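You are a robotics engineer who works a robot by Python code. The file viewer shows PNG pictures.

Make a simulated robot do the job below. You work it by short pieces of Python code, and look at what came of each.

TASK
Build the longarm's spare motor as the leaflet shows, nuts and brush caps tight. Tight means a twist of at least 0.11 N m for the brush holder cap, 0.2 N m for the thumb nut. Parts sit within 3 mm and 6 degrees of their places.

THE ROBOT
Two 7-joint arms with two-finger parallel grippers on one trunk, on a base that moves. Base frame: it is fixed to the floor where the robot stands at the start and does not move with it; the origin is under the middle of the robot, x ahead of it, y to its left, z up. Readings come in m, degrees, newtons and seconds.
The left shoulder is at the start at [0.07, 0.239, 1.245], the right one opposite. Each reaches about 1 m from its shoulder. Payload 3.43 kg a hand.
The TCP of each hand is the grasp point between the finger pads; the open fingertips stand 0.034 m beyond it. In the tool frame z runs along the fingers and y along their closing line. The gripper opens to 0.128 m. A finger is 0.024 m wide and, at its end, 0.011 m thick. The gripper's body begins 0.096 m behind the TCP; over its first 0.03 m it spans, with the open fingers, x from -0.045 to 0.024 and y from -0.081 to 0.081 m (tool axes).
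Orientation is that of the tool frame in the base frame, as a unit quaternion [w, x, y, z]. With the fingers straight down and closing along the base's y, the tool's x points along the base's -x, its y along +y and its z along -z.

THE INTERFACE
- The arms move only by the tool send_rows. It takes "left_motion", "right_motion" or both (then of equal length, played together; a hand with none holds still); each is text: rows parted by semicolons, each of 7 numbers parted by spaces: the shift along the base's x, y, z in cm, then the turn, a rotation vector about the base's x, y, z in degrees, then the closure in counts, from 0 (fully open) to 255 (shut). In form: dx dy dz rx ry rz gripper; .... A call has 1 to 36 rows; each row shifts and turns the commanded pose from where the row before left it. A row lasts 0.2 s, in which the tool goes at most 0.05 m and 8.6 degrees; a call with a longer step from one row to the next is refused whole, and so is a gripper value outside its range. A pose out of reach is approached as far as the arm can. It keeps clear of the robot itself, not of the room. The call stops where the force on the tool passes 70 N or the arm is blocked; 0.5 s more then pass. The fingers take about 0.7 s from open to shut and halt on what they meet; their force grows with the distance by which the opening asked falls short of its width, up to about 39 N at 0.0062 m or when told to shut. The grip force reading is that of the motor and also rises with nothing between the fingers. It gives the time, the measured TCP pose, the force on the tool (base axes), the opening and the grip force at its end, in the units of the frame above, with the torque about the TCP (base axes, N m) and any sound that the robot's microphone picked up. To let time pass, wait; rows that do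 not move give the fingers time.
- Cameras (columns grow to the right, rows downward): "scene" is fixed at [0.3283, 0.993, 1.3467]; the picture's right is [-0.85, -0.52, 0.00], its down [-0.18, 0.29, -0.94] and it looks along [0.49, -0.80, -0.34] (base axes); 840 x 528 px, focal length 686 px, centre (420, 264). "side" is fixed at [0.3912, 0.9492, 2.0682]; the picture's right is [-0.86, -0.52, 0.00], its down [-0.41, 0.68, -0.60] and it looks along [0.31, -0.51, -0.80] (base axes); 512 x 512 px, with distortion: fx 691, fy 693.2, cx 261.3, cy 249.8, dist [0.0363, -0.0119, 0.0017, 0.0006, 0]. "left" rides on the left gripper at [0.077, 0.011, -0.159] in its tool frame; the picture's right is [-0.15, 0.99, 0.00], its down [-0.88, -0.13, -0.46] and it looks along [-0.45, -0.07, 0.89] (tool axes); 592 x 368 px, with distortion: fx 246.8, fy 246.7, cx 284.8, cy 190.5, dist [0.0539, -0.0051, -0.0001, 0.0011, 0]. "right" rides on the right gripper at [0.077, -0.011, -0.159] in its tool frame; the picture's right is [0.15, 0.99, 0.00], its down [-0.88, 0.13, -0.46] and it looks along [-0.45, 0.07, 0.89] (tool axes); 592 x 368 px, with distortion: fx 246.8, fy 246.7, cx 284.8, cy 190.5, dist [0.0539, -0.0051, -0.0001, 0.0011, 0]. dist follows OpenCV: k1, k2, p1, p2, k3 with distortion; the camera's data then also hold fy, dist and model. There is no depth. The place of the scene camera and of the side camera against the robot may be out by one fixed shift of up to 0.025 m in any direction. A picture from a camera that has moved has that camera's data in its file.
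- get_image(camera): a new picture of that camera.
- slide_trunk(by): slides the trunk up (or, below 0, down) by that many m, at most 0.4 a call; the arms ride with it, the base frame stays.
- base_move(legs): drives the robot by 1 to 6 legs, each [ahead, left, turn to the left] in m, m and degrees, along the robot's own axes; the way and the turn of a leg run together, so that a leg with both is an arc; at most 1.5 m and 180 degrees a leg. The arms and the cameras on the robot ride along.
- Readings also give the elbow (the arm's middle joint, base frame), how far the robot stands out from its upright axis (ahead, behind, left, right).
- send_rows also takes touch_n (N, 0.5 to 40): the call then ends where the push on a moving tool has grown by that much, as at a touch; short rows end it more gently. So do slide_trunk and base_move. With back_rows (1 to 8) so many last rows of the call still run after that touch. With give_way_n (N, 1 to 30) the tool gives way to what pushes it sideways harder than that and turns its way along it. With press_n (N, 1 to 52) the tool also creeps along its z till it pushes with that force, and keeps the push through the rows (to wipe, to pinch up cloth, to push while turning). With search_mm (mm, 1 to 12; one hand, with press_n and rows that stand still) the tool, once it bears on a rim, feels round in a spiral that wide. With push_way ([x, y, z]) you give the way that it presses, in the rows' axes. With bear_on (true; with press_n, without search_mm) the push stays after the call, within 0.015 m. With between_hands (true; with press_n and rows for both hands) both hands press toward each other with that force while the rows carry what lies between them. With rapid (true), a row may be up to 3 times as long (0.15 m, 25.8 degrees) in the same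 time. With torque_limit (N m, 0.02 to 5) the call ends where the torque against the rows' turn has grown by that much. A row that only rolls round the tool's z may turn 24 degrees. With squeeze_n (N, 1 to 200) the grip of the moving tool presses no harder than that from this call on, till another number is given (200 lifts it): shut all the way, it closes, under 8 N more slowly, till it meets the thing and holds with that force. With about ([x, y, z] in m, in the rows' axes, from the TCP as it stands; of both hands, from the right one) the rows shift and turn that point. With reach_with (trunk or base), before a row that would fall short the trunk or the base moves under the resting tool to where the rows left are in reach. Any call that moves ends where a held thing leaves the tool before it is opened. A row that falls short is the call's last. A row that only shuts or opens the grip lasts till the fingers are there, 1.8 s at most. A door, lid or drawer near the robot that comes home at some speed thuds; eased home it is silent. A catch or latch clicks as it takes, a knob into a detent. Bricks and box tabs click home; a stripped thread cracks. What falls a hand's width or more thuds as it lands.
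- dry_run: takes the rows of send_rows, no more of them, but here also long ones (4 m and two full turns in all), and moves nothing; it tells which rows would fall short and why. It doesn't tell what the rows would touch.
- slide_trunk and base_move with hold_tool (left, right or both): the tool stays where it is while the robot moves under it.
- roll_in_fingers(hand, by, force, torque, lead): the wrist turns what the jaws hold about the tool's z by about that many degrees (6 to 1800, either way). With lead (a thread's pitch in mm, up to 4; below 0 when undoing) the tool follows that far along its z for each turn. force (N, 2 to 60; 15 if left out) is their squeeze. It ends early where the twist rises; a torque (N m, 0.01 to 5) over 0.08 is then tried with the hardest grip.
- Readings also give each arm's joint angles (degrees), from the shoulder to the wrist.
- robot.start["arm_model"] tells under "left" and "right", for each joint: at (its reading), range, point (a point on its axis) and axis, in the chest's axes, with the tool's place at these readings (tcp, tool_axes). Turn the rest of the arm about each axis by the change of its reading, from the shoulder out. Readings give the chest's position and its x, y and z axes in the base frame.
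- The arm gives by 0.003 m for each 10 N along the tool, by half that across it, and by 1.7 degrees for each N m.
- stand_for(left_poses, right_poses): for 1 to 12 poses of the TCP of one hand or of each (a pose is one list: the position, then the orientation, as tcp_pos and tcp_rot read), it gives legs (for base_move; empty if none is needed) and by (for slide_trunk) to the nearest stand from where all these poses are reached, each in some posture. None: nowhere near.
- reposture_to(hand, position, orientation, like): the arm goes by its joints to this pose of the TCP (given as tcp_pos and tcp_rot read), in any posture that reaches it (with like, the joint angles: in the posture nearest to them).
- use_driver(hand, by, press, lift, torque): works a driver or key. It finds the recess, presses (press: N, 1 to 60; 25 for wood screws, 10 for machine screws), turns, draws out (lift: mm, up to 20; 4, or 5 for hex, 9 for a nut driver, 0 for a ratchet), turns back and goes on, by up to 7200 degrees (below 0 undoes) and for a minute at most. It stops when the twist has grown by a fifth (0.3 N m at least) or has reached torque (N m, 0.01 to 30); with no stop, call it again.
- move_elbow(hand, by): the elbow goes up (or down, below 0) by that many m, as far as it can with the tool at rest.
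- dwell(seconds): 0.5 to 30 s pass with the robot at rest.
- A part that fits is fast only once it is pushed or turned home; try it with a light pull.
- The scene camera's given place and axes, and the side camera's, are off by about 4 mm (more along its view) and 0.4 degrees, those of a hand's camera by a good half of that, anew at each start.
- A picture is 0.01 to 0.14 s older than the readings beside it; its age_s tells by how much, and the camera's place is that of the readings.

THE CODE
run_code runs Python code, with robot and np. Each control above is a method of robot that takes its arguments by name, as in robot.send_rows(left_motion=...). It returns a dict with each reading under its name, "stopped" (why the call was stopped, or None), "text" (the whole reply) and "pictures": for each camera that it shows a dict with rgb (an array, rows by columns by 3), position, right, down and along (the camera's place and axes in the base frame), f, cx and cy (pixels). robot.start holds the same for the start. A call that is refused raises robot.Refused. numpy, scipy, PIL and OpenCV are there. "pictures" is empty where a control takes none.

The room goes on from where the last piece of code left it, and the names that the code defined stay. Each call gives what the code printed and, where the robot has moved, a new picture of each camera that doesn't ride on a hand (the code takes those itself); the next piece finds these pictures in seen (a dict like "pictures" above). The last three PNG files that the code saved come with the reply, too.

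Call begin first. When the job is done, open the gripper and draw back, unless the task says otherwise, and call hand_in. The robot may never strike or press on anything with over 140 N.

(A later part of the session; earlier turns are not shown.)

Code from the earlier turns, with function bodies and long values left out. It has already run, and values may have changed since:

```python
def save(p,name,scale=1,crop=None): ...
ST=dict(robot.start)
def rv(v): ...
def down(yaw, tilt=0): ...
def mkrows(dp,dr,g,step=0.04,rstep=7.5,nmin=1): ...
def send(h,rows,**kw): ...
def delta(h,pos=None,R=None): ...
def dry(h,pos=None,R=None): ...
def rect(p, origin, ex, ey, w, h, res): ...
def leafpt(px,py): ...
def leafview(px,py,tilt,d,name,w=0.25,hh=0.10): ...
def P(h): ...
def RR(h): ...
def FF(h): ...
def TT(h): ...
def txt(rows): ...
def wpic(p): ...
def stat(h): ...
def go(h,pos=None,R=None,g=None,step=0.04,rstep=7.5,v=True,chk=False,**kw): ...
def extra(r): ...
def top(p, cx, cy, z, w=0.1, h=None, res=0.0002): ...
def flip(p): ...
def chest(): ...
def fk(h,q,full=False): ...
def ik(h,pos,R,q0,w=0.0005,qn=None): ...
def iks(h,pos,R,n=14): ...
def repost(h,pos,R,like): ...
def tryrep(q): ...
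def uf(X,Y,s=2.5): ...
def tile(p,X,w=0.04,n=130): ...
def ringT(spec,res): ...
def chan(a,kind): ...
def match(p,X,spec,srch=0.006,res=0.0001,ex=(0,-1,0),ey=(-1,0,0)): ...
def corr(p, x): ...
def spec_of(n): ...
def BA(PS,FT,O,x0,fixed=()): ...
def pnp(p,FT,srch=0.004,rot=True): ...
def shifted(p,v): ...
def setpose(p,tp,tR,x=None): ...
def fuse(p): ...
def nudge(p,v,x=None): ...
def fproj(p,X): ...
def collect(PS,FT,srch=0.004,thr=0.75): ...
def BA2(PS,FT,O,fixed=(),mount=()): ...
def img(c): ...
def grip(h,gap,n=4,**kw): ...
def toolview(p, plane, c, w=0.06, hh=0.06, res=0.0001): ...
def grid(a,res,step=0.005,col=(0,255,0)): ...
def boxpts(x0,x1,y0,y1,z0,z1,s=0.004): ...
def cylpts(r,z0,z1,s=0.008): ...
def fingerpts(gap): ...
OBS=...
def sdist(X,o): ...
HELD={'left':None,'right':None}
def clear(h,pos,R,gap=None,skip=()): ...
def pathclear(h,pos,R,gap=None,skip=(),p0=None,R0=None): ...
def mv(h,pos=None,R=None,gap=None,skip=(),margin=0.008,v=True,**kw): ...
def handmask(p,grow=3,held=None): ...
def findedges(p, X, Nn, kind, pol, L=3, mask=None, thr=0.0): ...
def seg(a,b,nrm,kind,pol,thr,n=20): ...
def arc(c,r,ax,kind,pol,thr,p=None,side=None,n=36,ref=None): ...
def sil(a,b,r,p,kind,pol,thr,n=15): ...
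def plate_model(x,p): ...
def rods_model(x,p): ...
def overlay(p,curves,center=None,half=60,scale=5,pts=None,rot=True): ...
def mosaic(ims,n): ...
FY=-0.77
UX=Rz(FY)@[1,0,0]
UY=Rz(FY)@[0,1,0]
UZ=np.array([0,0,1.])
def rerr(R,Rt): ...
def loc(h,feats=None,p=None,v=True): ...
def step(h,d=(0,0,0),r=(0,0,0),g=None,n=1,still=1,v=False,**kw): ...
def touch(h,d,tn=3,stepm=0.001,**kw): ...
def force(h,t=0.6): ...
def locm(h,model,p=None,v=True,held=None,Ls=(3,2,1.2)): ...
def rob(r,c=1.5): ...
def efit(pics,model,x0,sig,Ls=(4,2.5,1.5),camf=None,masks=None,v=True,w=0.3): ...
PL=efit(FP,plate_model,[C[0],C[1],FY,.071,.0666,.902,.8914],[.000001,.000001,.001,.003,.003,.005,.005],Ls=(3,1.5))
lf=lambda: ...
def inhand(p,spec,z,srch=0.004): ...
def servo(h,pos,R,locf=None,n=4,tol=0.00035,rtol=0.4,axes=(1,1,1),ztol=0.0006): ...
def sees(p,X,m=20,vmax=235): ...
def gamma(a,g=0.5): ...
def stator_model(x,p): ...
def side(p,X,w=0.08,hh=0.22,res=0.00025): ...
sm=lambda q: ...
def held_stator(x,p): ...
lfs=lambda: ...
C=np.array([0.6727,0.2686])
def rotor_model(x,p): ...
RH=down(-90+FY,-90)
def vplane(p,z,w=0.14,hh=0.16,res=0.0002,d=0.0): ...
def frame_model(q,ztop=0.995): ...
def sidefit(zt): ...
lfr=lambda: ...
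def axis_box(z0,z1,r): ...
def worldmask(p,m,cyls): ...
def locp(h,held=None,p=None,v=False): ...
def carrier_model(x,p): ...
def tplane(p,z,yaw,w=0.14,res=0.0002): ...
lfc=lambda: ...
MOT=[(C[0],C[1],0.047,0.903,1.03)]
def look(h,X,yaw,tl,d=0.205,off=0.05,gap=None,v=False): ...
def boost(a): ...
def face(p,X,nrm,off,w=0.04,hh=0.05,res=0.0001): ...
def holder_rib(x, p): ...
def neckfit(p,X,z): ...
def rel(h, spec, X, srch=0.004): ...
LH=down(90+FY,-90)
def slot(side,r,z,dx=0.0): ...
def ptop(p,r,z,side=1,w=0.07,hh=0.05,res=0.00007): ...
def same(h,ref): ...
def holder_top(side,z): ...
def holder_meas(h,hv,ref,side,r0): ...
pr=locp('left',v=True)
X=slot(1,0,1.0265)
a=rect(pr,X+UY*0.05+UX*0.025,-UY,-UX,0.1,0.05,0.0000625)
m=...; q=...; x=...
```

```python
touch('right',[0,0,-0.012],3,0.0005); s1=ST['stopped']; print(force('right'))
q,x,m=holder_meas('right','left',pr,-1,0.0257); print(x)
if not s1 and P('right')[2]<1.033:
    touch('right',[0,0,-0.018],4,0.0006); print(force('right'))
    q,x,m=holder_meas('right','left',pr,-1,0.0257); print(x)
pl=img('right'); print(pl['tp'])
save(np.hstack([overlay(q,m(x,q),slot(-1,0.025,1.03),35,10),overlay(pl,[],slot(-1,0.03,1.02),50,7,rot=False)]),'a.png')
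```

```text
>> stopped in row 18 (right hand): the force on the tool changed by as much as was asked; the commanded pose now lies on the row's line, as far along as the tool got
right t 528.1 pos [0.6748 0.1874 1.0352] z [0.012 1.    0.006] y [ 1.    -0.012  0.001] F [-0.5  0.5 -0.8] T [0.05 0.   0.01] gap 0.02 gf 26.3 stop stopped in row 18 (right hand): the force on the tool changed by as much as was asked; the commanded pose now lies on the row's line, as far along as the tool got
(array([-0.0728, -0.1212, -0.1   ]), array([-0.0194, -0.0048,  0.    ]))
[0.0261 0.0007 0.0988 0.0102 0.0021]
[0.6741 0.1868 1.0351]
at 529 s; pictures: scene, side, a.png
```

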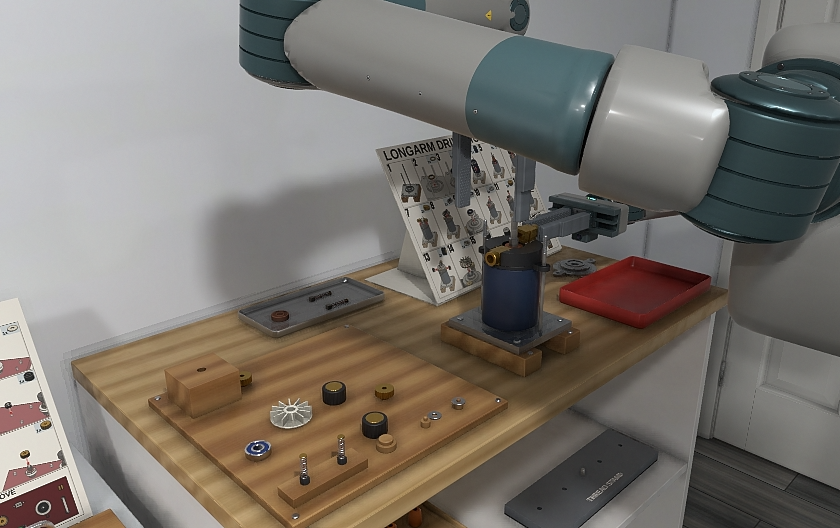

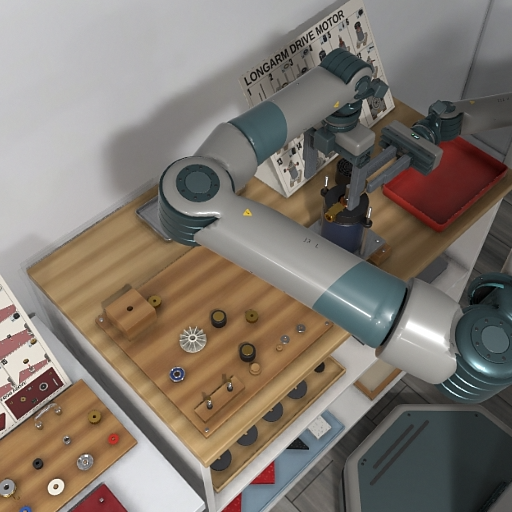

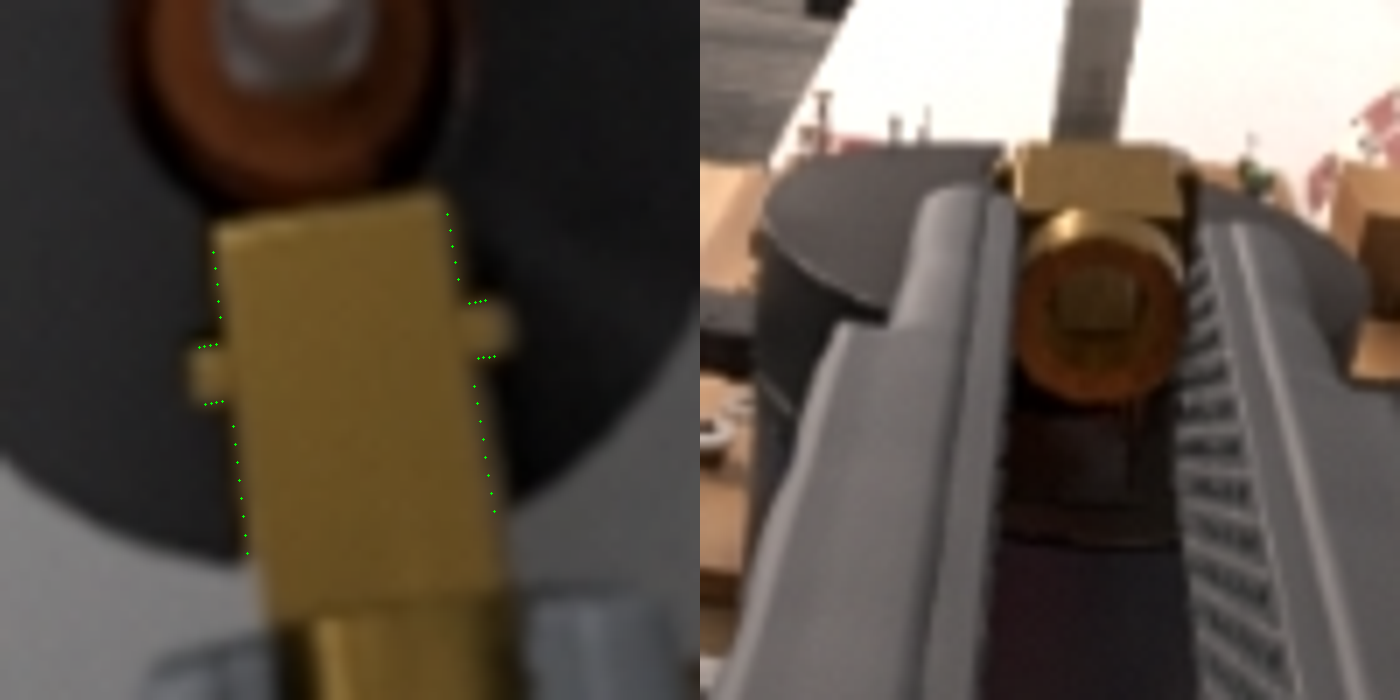

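```python
step('right',[0,0,-0.0008],still=1); print(force('right'))
for i in range(3):
    step('right',UY*0.0005+[0,0,-0.0002],still=2); F,T=force('right'); q,x,m=holder_meas('right','left',pr,-1,0.0257); print(F.round(1),T.round(2),x,P('right'))
    if x[0]<0.0257: break
touch('right',[0,0,-0.006],3,0.0005); print(force('right'))
```

```text
(array([ 0.6545, -0.5582,  1.6   ]), array([ 0.1043, -0.0049, -0.04  ]))
[ 1.8 -0.6  3. ] [ 0.1  -0.08 -0.03] [ 0.0258  0.0003 -0.0115  0.0101  0.0021] [0.6744 0.1877 1.0349]
[ 0.  -1.   2.5] [ 0.08 -0.02  0.  ] [0.0251 0.0005 0.2714 0.0101 0.0021] [0.6734 0.1883 1.0341]
   >> stopped in row 8 (right hand): the force on the tool changed by as much as was asked; the commanded pose now lies on the row's line, as far along as the tool got
right t 534.5 pos [0.6739 0.1881 1.0307] z [0.008 1.    0.012] y [ 1.    -0.008  0.002] F [-0.3  0.4 -0.2] T [0.   0.03 0.11] gap 0.0188 gf 22.5 stop stopped in row 8 (right hand): the force on the tool changed by as much as was asked; the commanded pose now lies on the row's line, as far along as the tool got
(array([-0.6061,  0.3642,  0.1   ]), array([ 0.0727, -0.0437, -0.01  ]))
at 535 s; pictures: scene, side
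```

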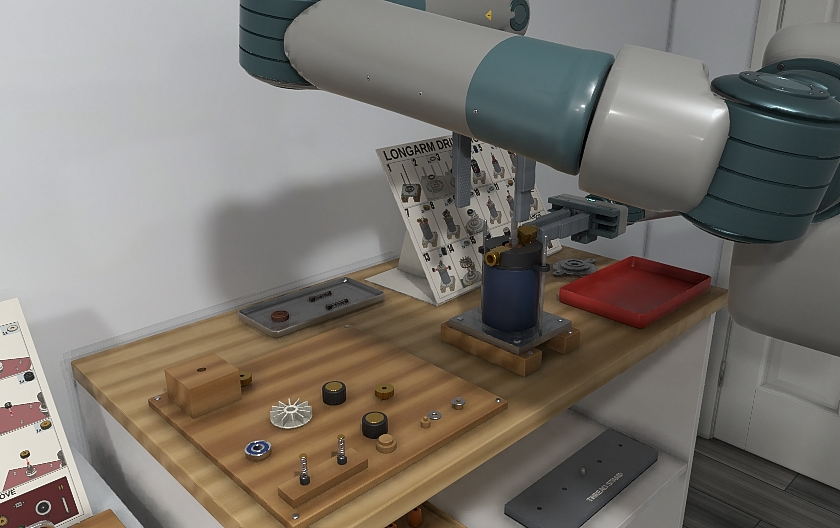

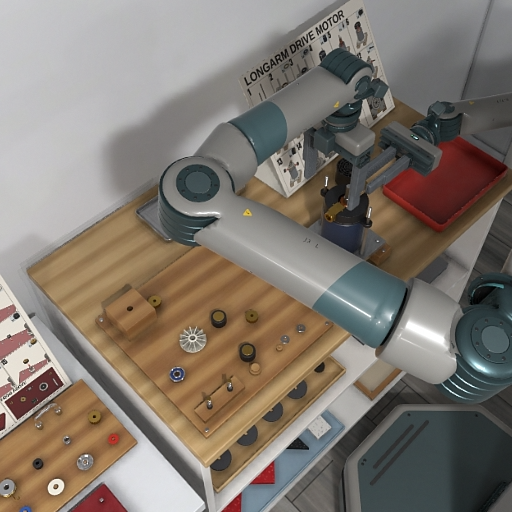

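```python
q=same('left',pr); pl=img('right'); s=img('scene')
save(np.hstack([overlay(q,[],slot(-1,0.025,1.03),35,10),overlay(pl,[],slot(-1,0.03,1.03),35,10,rot=False)]),'a.png'); save(s,'b.png',10,(480,200,580,280))
```

```text
at 535 s; pictures: a.png, b.png
```

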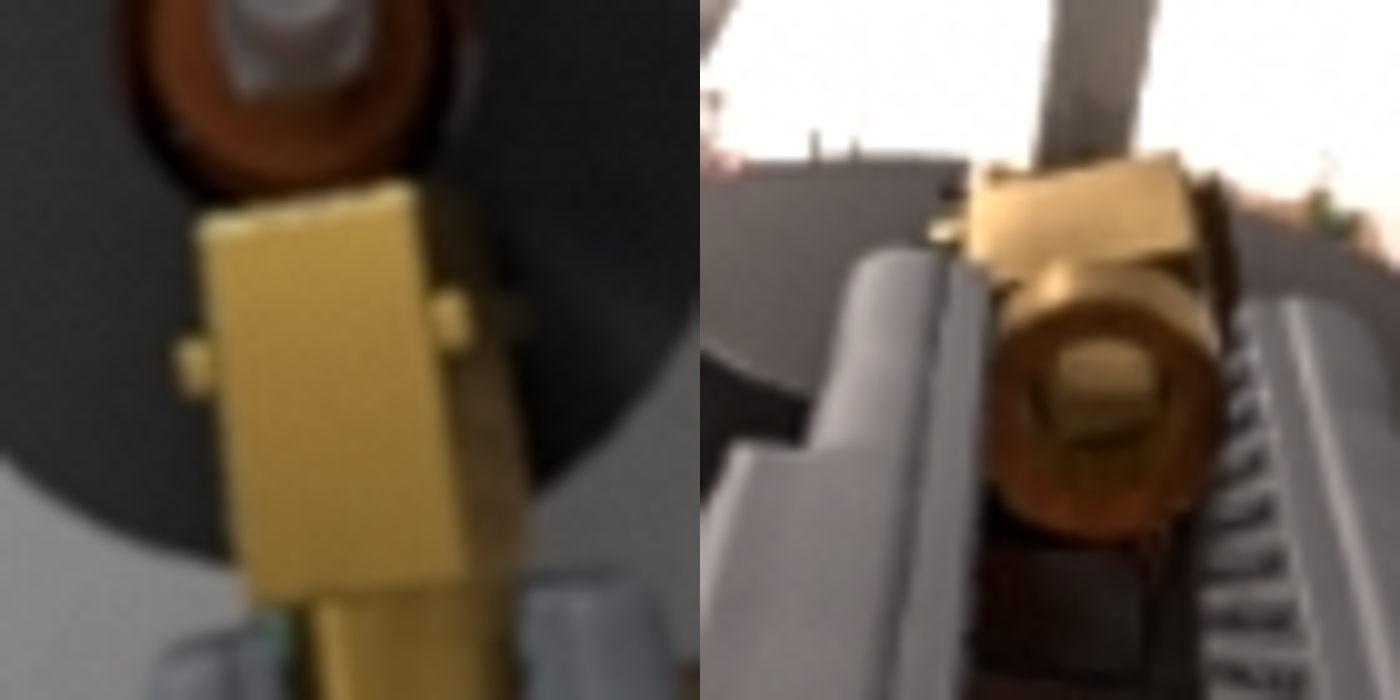

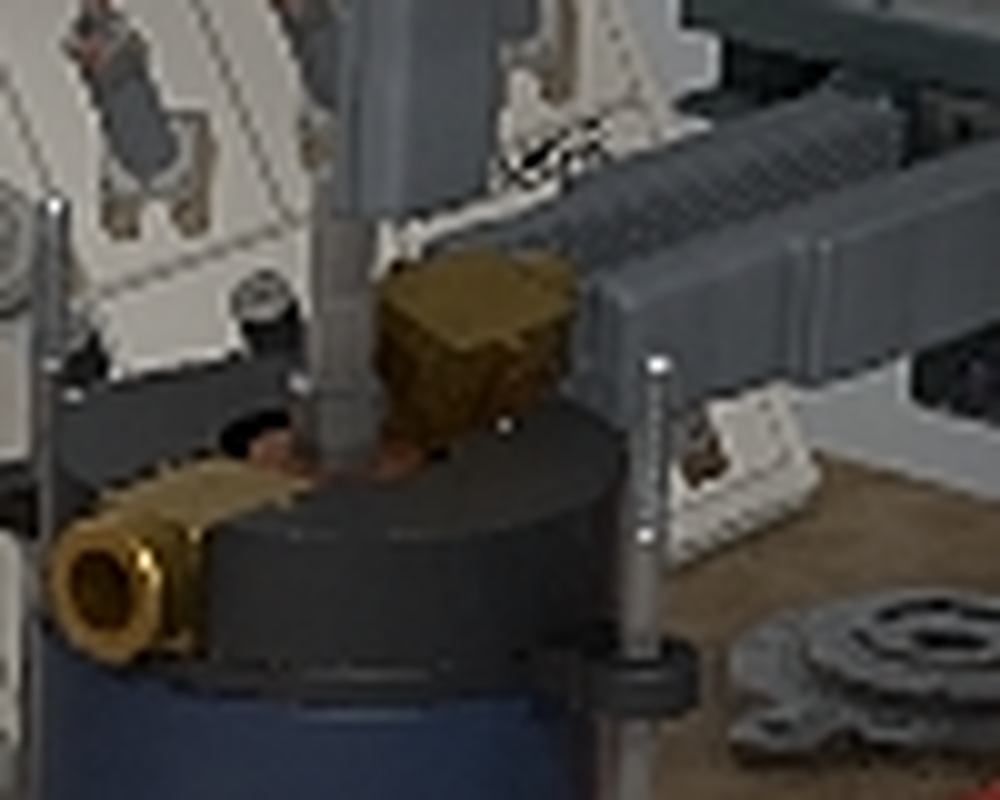

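```python
step('right',[0,0,0.014],n=3,still=2,v=True)
q=same('left',pr); pl=img('right')
save(np.hstack([overlay(q,[],slot(-1,0.03,1.045),35,10),overlay(pl,[],slot(-1,0.04,1.045),35,10,rot=False)]),'a.png')
save(np.hstack([grid(toolview(pl,'z',[0,0,z],0.05,0.06),0.0001) for z in(0.025,0.035,0.063)]),'b.png')
```

```text
right t 536.2 pos [0.6736 0.1872 1.046 ] z [0.011 1.    0.003] y [ 1.    -0.011  0.003] F [-0.   0.6  0.3] T [-0.06  0.   -0.01] gap 0.0188 gf 22.3 stop None
at 536 s; pictures: scene, side, a.png, b.png
```

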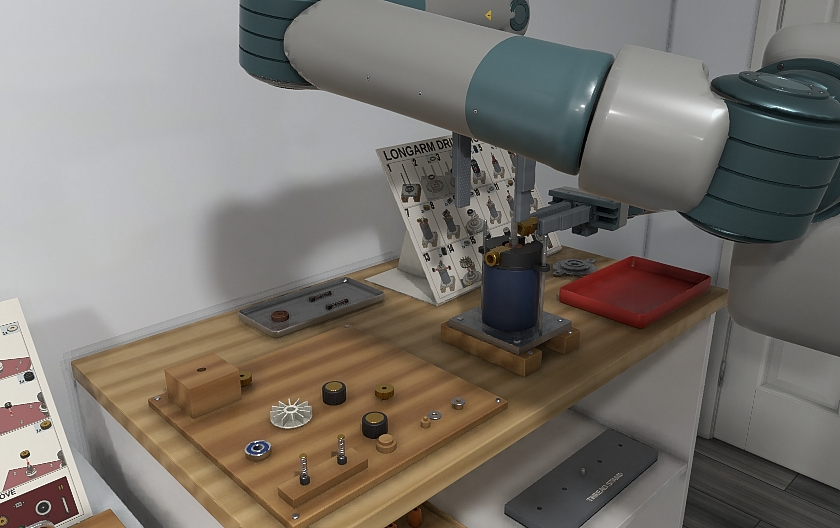

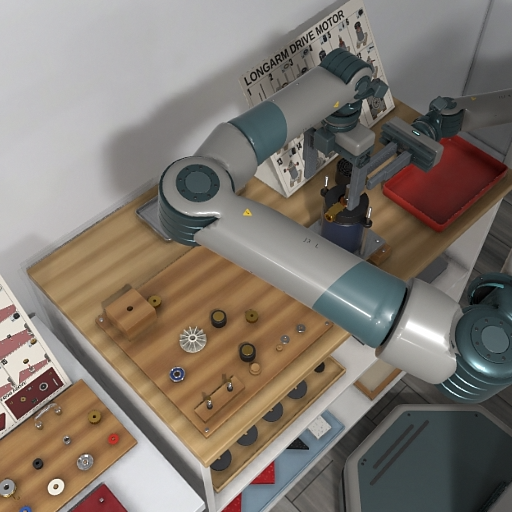

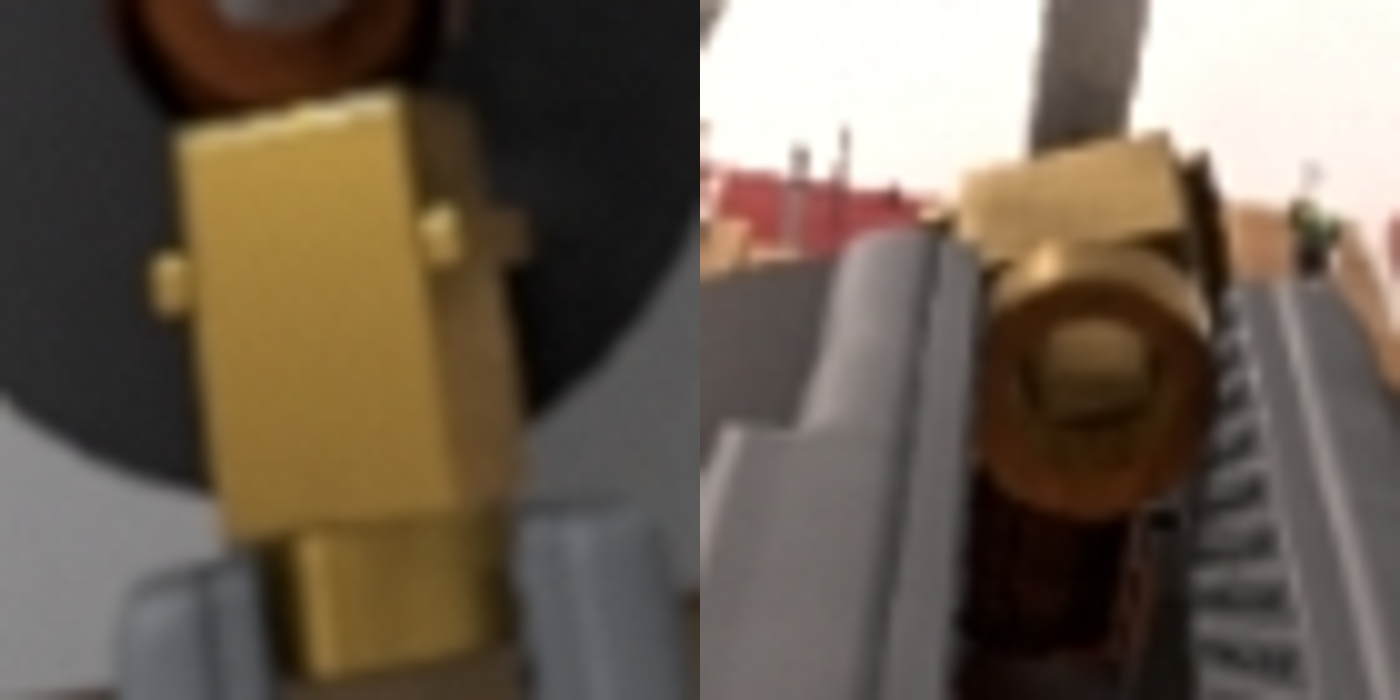

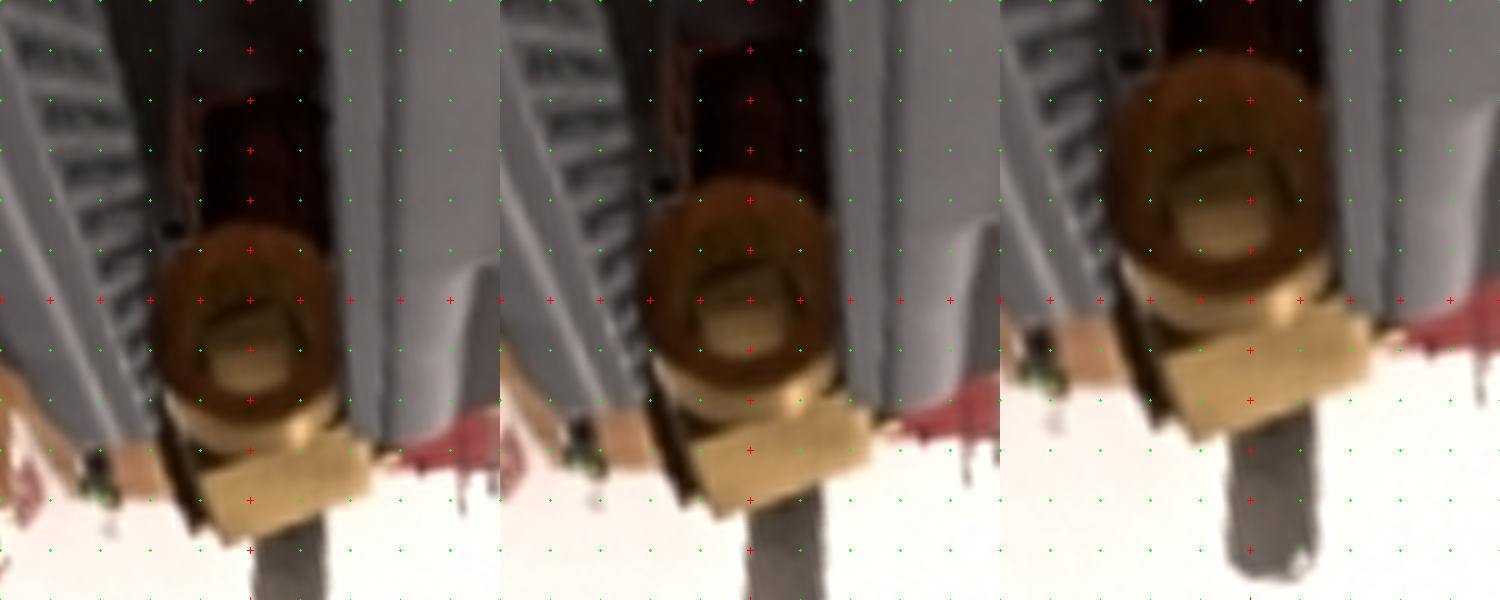

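```python
RH2=rv(UY*18)@RH
step('right',-UY*0.04,rerr(RR('right'),RH2),n=4,still=2,v=True)
p0=same('left',pr); pl=img('right')
X=slot(-1,0.025,1.027); a=rect(p0,X+UY*0.025+UX*0.02,-UY,-UX,0.05,0.04,0.00005)
def vface(p,side,r,z,w=0.05,hh=0.05,res=0.0001):
    X=slot(side,r,z); ex=-UX*side; return rect(p,X-ex*w/2+UZ*hh/2,ex,-UZ,w+res*.01,hh+res*.01,res)
save(grid(boost(gamma(a,0.6)),0.00005,0.005),'a.png')
rt=-(pl['tp']-[*C,0])@UY-0.063
save(np.hstack([grid(vface(pl,-1,rt,pl['tp'][2]),0.0001),grid(boost(vface(pl,-1,0.0426,1.02)),0.0001)]),'b.png',1.4)
```

```text
right t 537.6 pos [0.6726 0.148  1.0447] z [0.014 1.    0.001] y [ 0.95  -0.013 -0.313] F [ 0.3  0.1 -1. ] T [-0.01  0.02  0.01] gap 0.0188 gf 22.7 stop None
at 538 s; pictures: scene, side, a.png, b.png
```

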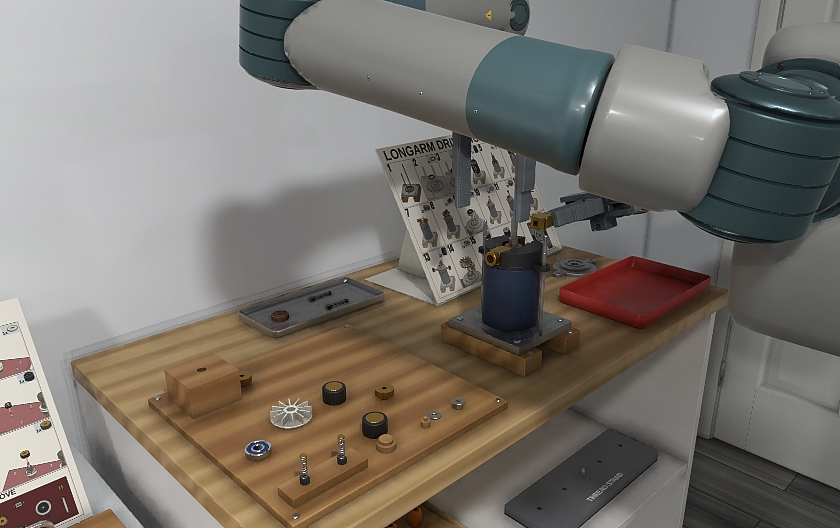

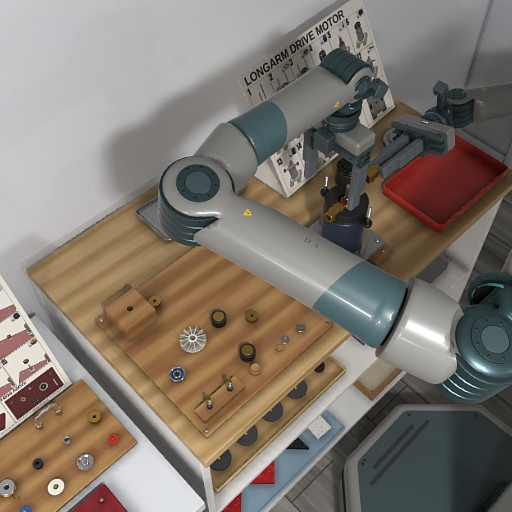

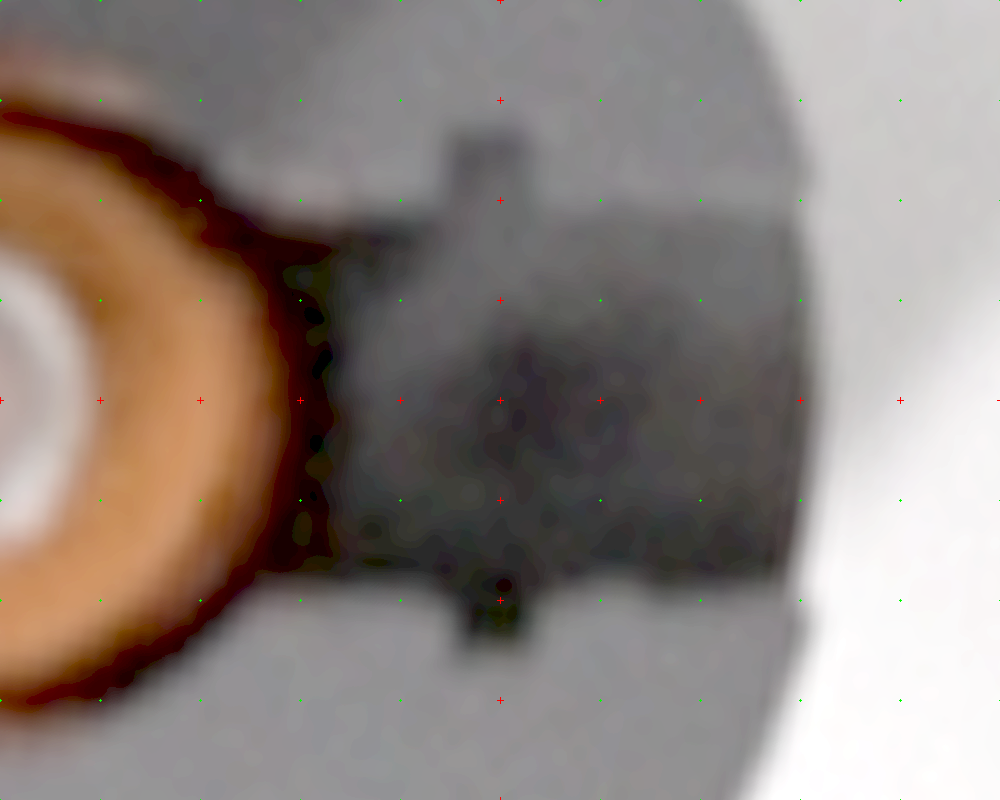

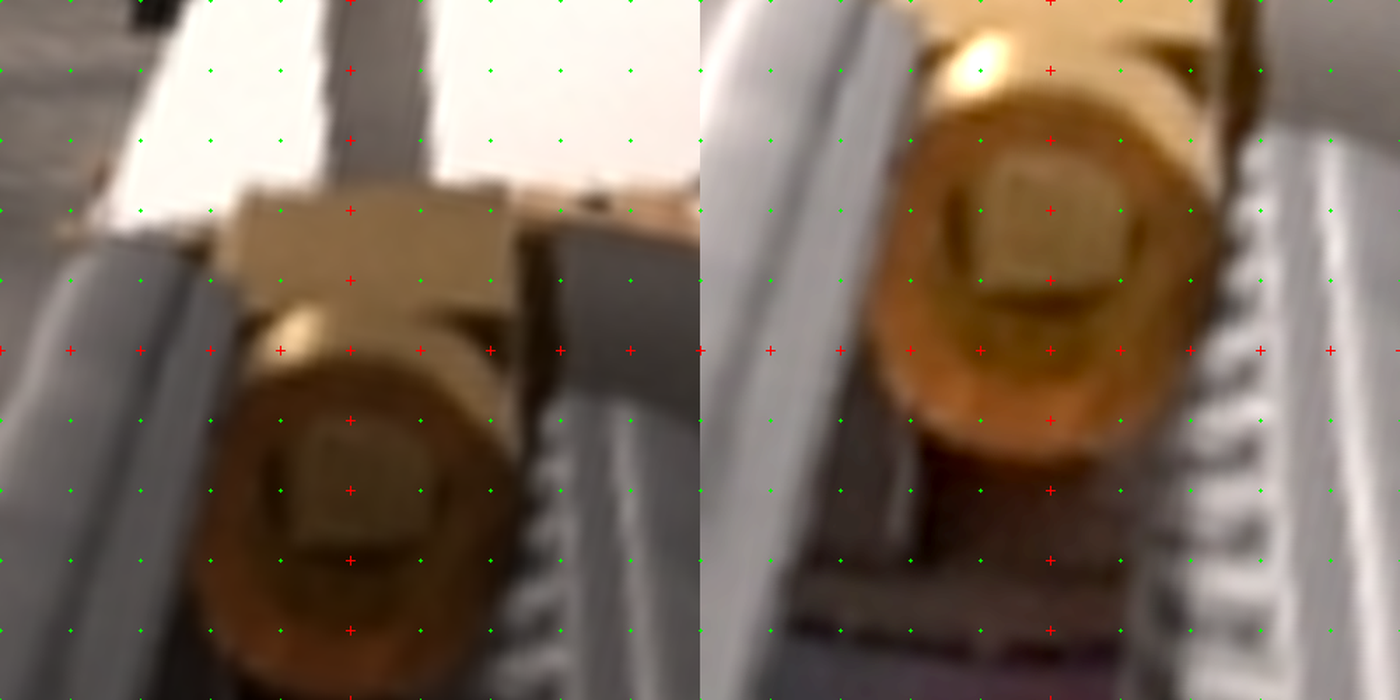

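```python
def ribL(q): return efit([q],holder_top(1,1.0265),[0.027,0,0,.0102,.0022],[.002,.002,2,.0005,.0005],Ls=(2,1.5,1.2),v=False)
def platepose(q):
    m=worldmask(q,handmask(q),MOT); return efit([q],lambda x,qq:plate_model(np.r_[x,PL[2:]],qq),PL[:2],[.002,.002],Ls=(2,1.2),masks=[m],v=False)-C
def groove(q,side,r0):
    def m(x,qq):
        out=[]
        for s in(1,-1):
            c=slot(side,x[0],1.027,x[1])+UY*s*x[2]
            for s2 in(1,-1): out.append(seg(c+UX*s*0.0112+UY*s2*x[3],c+UX*s*0.0122+UY*s2*x[3],UY*s2,'lum',-1,0.002,4))
            out.append(seg(c+UX*s*x[4]-UY*.0008,c+UX*s*x[4]+UY*.0008,UX*s,'lum',-1,0.002,4))
        return out
    return efit([q],m,[r0,0.0005,0,.002,.0133],[.002,.002,.0003,.0005,.0005],Ls=(1.5,1.2),v=False)
for n,qq,r0 in(('before',pr,0.0257),('now',p0,0.0246)): print(n,ribL(qq),platepose(qq),groove(qq,-1,r0))
```

```text
before [ 0.0269 -0.      0.6857  0.0101  0.002 ] [-0. -0.] [ 0.0253 -0.0004  0.0002  0.002   0.013 ]
now [ 0.0277 -0.0001  0.4936  0.0102  0.002 ] [-0.0003  0.0012] [0.0245 0.0005 0.0001 0.0022 0.0131]
at 538 s; pictures: none, as the robot has not moved
```

```python
def hm():
    q=same('left',pr); z=P('right')[2]+0.0118; m=holder_top(-1,z); L=ribL(q)
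    best=None
    x=efit([q],m,[0.0523-L[0],0.0005,0,.0102,.0021],[.002,.002,2,.0003,.0003],Ls=(3,2,1.5,1.2),v=False)
    return q,x,m,np.array([0.0523-L[0]-x[0],L[1]+0.0006-x[1]])
step('right',UY*0.0395+[0,0,-0.006]-UX*0.0003,UY*0.5,n=4,still=2,v=True)
for i in range(8):
    q,x,m,e=hm(); print(x,e*1000,rerr(RR('right'),RH2).round(2))
    if (np.abs(e).max()<0.0002 and abs(x[2]-0.3)<0.7) or i==7: break
    step('right',(-UY*e[0]+UX*e[1])*0.7+[0,0,-0.0003*(i<4)],[0,0,-(x[2]-0.3)*0.5 if abs(x[2]-0.3)>0.6 else 0],still=2)
save(overlay(q,m(x,q),slot(-1,0.025,1.05),35,12),'a.png'); stat('right')
```

```text
right t 538.9 pos [0.673  0.1878 1.0381] z [ 0.01   1.    -0.005] y [ 0.949 -0.011 -0.315] F [ 0.1  0.8 -1. ] T [ 0.    0.   -0.04] gap 0.0188 gf 22.8 stop None
[0.0254 0.0016 0.3181 0.0104 0.002 ] [-0.5982 -1.36  ] [ 0.31 -0.35 -0.22]
[0.0249 0.0015 0.069  0.0103 0.0022] [-0.3043 -1.0484] [ 0.27 -0.42 -0.15]
[0.0251 0.0004 0.1965 0.0102 0.0021] [-0.5049  0.0859] [ 0.27 -0.42 -0.15]
[0.0248 0.0003 0.2012 0.0103 0.002 ] [-0.2128  0.0613] [ 0.27 -0.42 -0.15]
[0.0244 0.0003 0.604  0.0102 0.0021] [0.1662 0.1182] [ 0.27 -0.42 -0.15]
right t 541.7 pos [0.6712 0.1883 1.0382] z [ 0.011  1.    -0.005] y [ 0.949 -0.012 -0.316] F [-0.   0.5 -1. ] T [-0.04 -0.01 -0.01] gap 0.0188 gf 22.6 stop None
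at 542 s; pictures: scene, side, a.png
```

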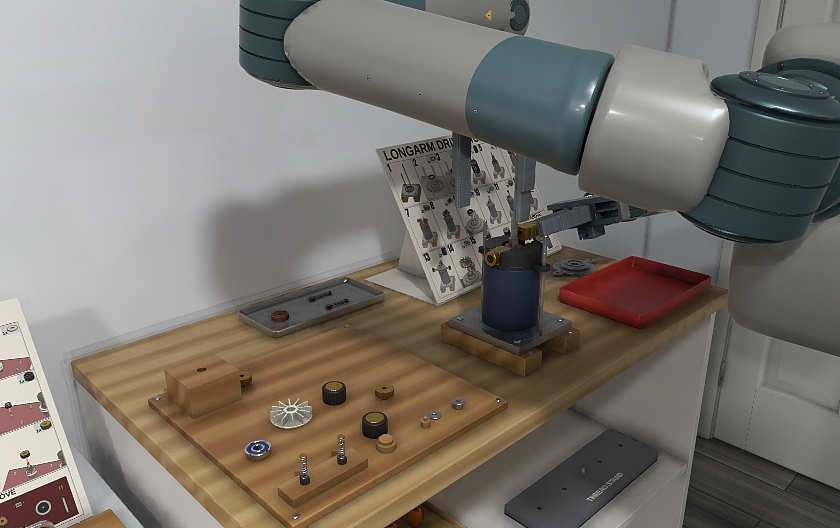

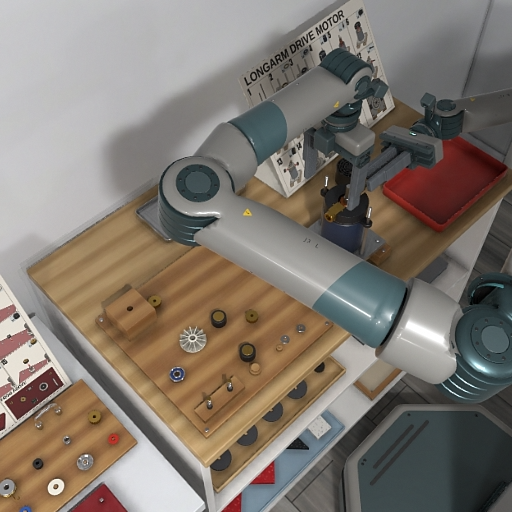

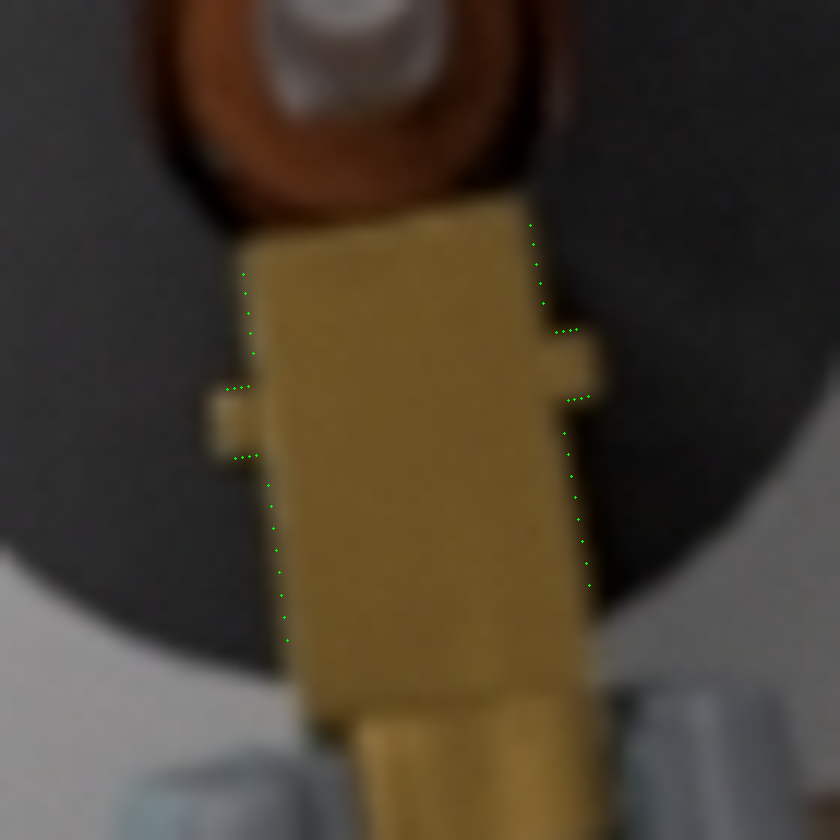

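```python
touch('right',[0,0,-0.009],2.5,0.0004); s1=ST['stopped']; print(force('right'))
q,x,m,e=hm(); print(x,e*1000)
if not s1 and P('right')[2]<1.031:
    touch('right',[0,0,-0.018],3.5,0.0006); print(force('right'))
    q,x,m,e=hm(); print(x,e*1000)
pl=img('right'); print(pl['tp'])
save(np.hstack([overlay(q,m(x,q),slot(-1,0.025,1.03),35,10),overlay(pl,[],slot(-1,0.03,1.02),50,7,rot=False)]),'a.png')
```

```text
>> stopped in row 14 (right hand): the force on the tool changed by as much as was asked; the commanded pose now lies on the row's line, as far along as the tool got
right t 545.0 pos [0.671  0.1889 1.0339] z [0.014 1.    0.001] y [ 0.948 -0.013 -0.317] F [-0.3 -0.2  0. ] T [0.02 0.01 0.  ] gap 0.0188 gf 22.4 stop stopped in row 14 (right hand): the force on the tool changed by as much as was asked; the commanded pose now lies on the row's line, as far along as the tool got
(array([ 0.9698, -0.5827, -0.2   ]), array([-0.0339,  0.0121, -0.01  ]))
[0.0243 0.0002 0.316  0.0102 0.002 ] [0.2092 0.1108]
[0.6708 0.189  1.0337]
at 546 s; pictures: scene, side, a.png
```

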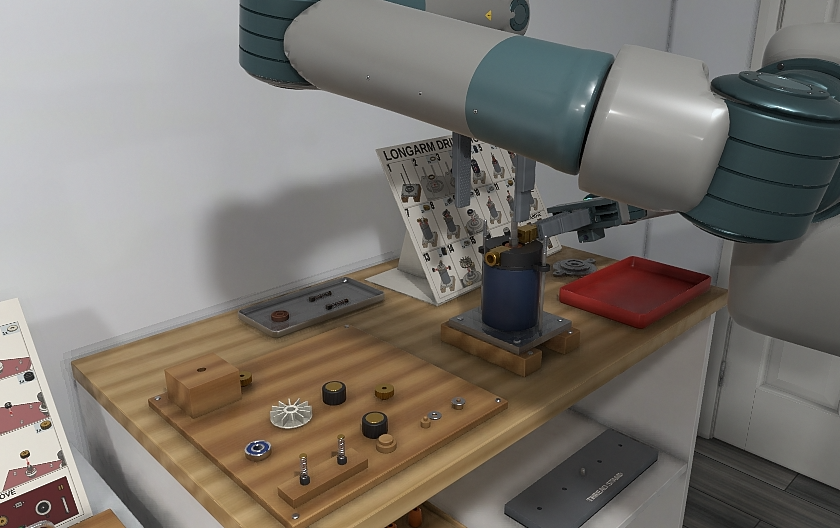

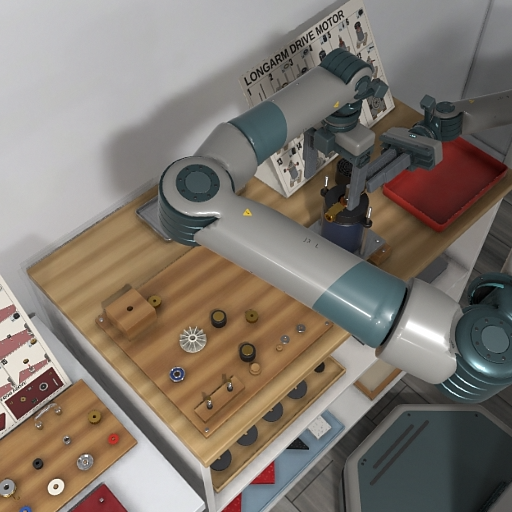

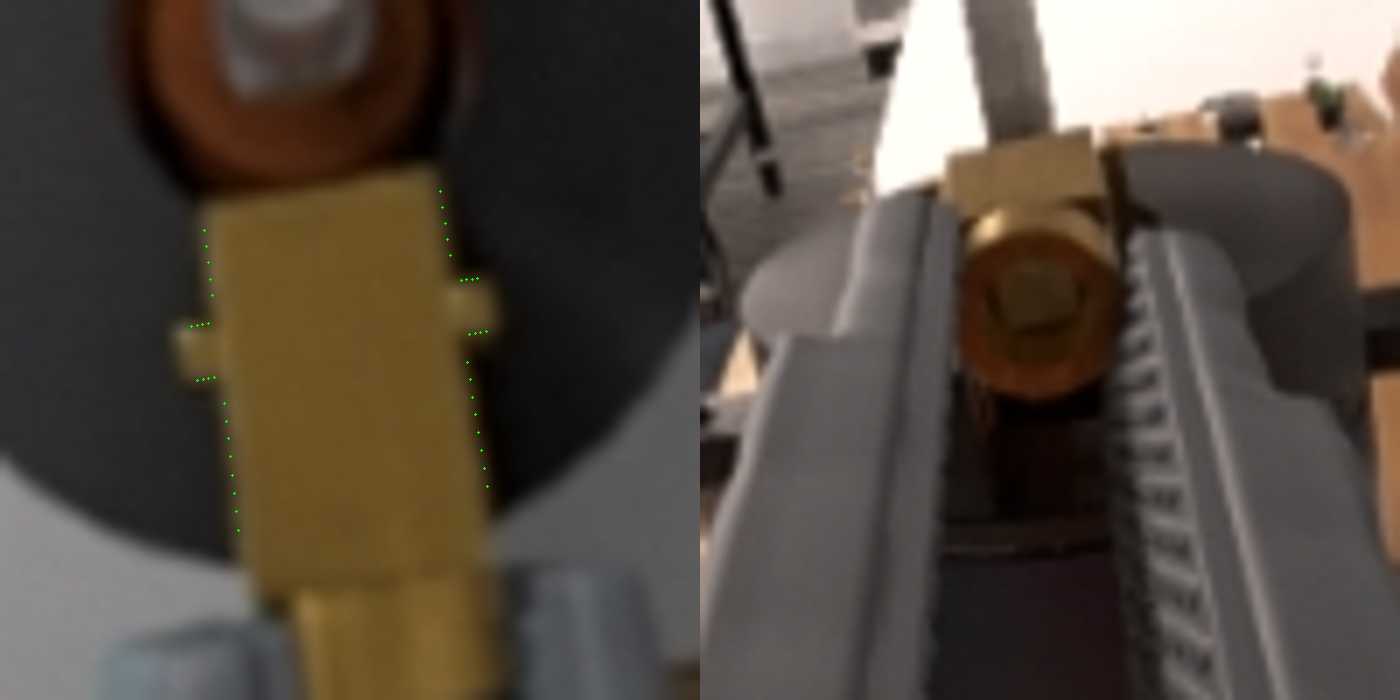

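```python
def tryat(dx,dr=0):
    step('right',[0,0,0.002],still=1)
    for i in range(6):
        q,x,m,e=hm(); e=e+[dr,dx]
        if np.abs(e).max()<0.00022 or i==5: break
        step('right',(-UY*e[0]+UX*e[1])*0.7,still=2)
    z0=P('right')[2]; touch('right',[0,0,-0.0075],2.5,0.0004); s=ST['stopped']; q,x,m,e2=hm(); print('try',dx,dr,'before',(e*1000).round(2),'after',(e2*1000).round(2),x[2],P('right')[2])
    return not s
for dx in(-0.0005,-0.001):
    ok=tryat(dx)
    if ok: break
print(ok)
```

```text
right t 553.6 pos [0.6717 0.1874 1.029 ] z [ 0.014  1.    -0.001] y [ 0.949 -0.013 -0.314] F [-0.2 -0.1 -0.7] T [-0.06 -0.    0.04] gap 0.0188 gf 22.7 stop None
try -0.0005 0 before [-0.16  0.3 ] after [-0.    0.67] 0.3000371586583686 1.0289999999999997
True
at 554 s; pictures: scene, side
```

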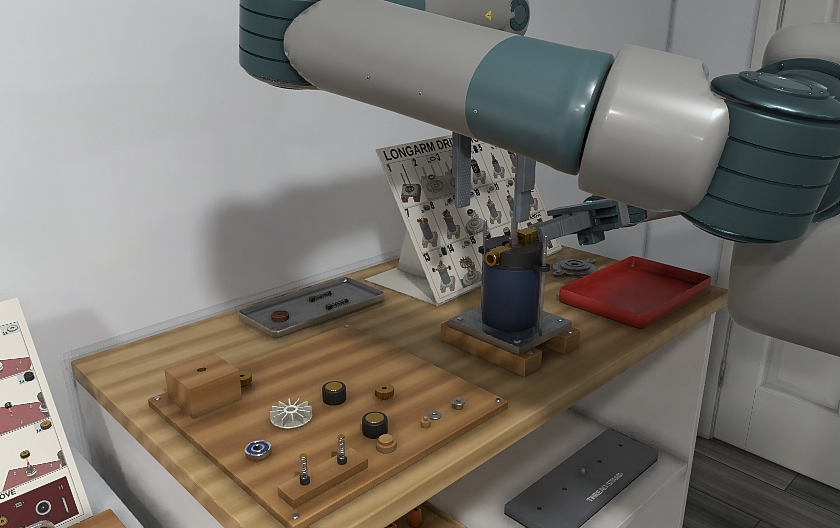

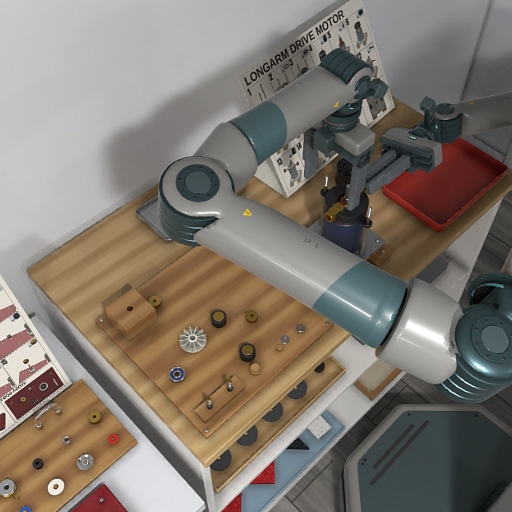

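```python
touch('right',[0,0,-0.018],3.5,0.0006); print(force('right'))
q,x,m,e=hm(); print(x,e*1000); pl=img('right'); print(pl['tp'])
save(np.hstack([overlay(q,m(x,q),slot(-1,0.025,1.03),35,10),overlay(pl,[],slot(-1,0.03,1.02),50,7,rot=False)]),'a.png')
```

```text
>> stopped in row 29 (right hand): the force on the tool changed by as much as was asked; the commanded pose now lies on the row's line, as far along as the tool got
right t 559.9 pos [0.6718 0.1881 1.0131] z [0.01  1.    0.001] y [ 0.949 -0.009 -0.317] F [-1.4 -0.9  0.4] T [ 0.01 -0.02  0.03] gap 0.0188 gf 23.1 stop stopped in row 29 (right hand): the force on the tool changed by as much as was asked; the commanded pose now lies on the row's line, as far along as the tool got
(array([ 0.0486,  0.2183, -0.2   ]), array([0.0097, 0.0024, 0.    ]))
[ 0.0247 -0.0004  0.2181  0.01    0.002 ] [0.1387 0.7439]
[0.6712 0.1877 1.0133]
at 561 s; pictures: scene, side, a.png
```

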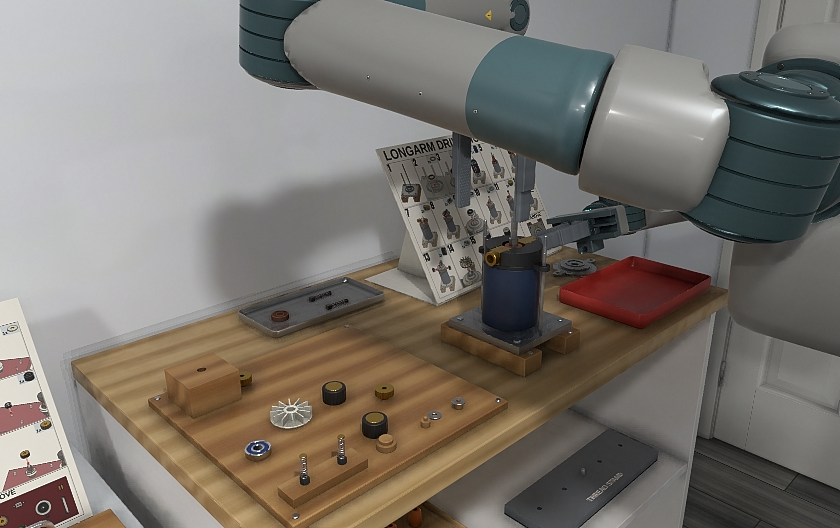

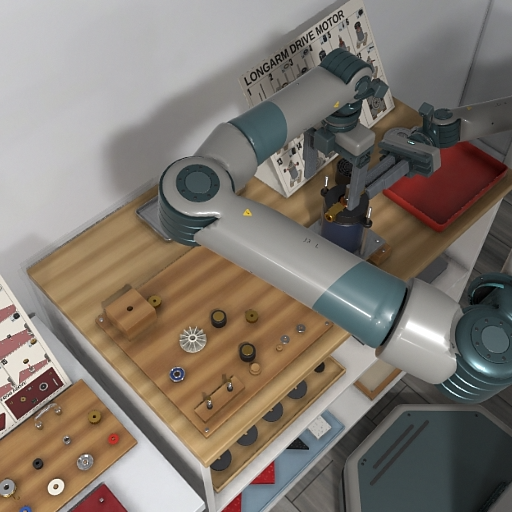

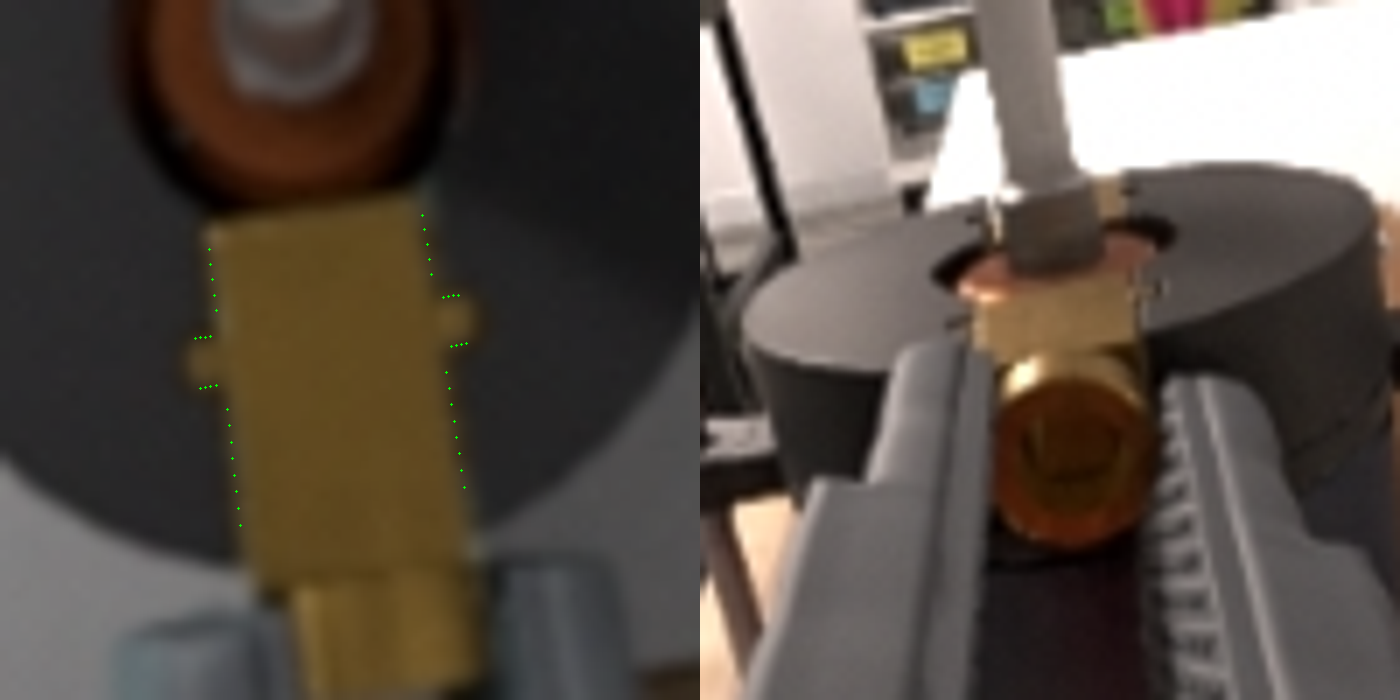

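```python
grip('right',0.032,n=4); HELD['right']=None; step('right',-UY*0.045,n=4)
OBS['neckR']=('c',*slot(-1,0.044,0)[:2],0.0105,1.027)
q=same('left',pr); save(grid(gamma(top(q,*C,1.0265,0.13,res=0.00015),0.7),0.00015),'b.png')
mv('left',[0.68,0.45,1.15],down(90),v=False); mv('left',[0.675,0.46,1.11],down(90,-55),gap=0.128,v=False); mv('left',slot(1,0.10,1.04),LH,v=False)
mv('right',[0.69,0.10,1.09],down(-90,-50),gap=0.11,v=False); mv('right',[0.76,-0.06,1.03],down(-60),v=False)
EV=[]
for yaw,tl in[(-90,0),(-45,0),(0,0),(0,35)]:
    try: EV.append(look('right',[0.785,-0.093,0.865],yaw,tl,d=0.24,off=0.03))
    except Exception as e: print(e)
save(mosaic([overlay(p,[],[0.785,-0.093,0.865],80,5) for p in EV],2),'a.png')
```

```text
Traceback (most recent call last):
  File "code94", line 6, in <module>
    mv('right',[0.69,0.10,1.09],down(-90,-50),gap=0.11,v=False); mv('right',[0.76,-0.06,1.03],down(-60),v=False)
                                                                 ~~^^^^^^^^^^^^^^^^^^^^^^^^^^^^^^^^^^^^^^^^^^^^^
  File "code30", line 43, in mv
    if c[0][0]<margin: raise Exception('clearance %s'%c)
                       ^^^^^^^^^^^^^^^^^^^^^^^^^^^^^^^^^
Exception: clearance [(0.0074, 'leaf'), (0.1094, 'neckR'), (0.111, 'tray'), (0.1174, 'stator')]
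at 572 s; pictures: scene, side, b.png
```

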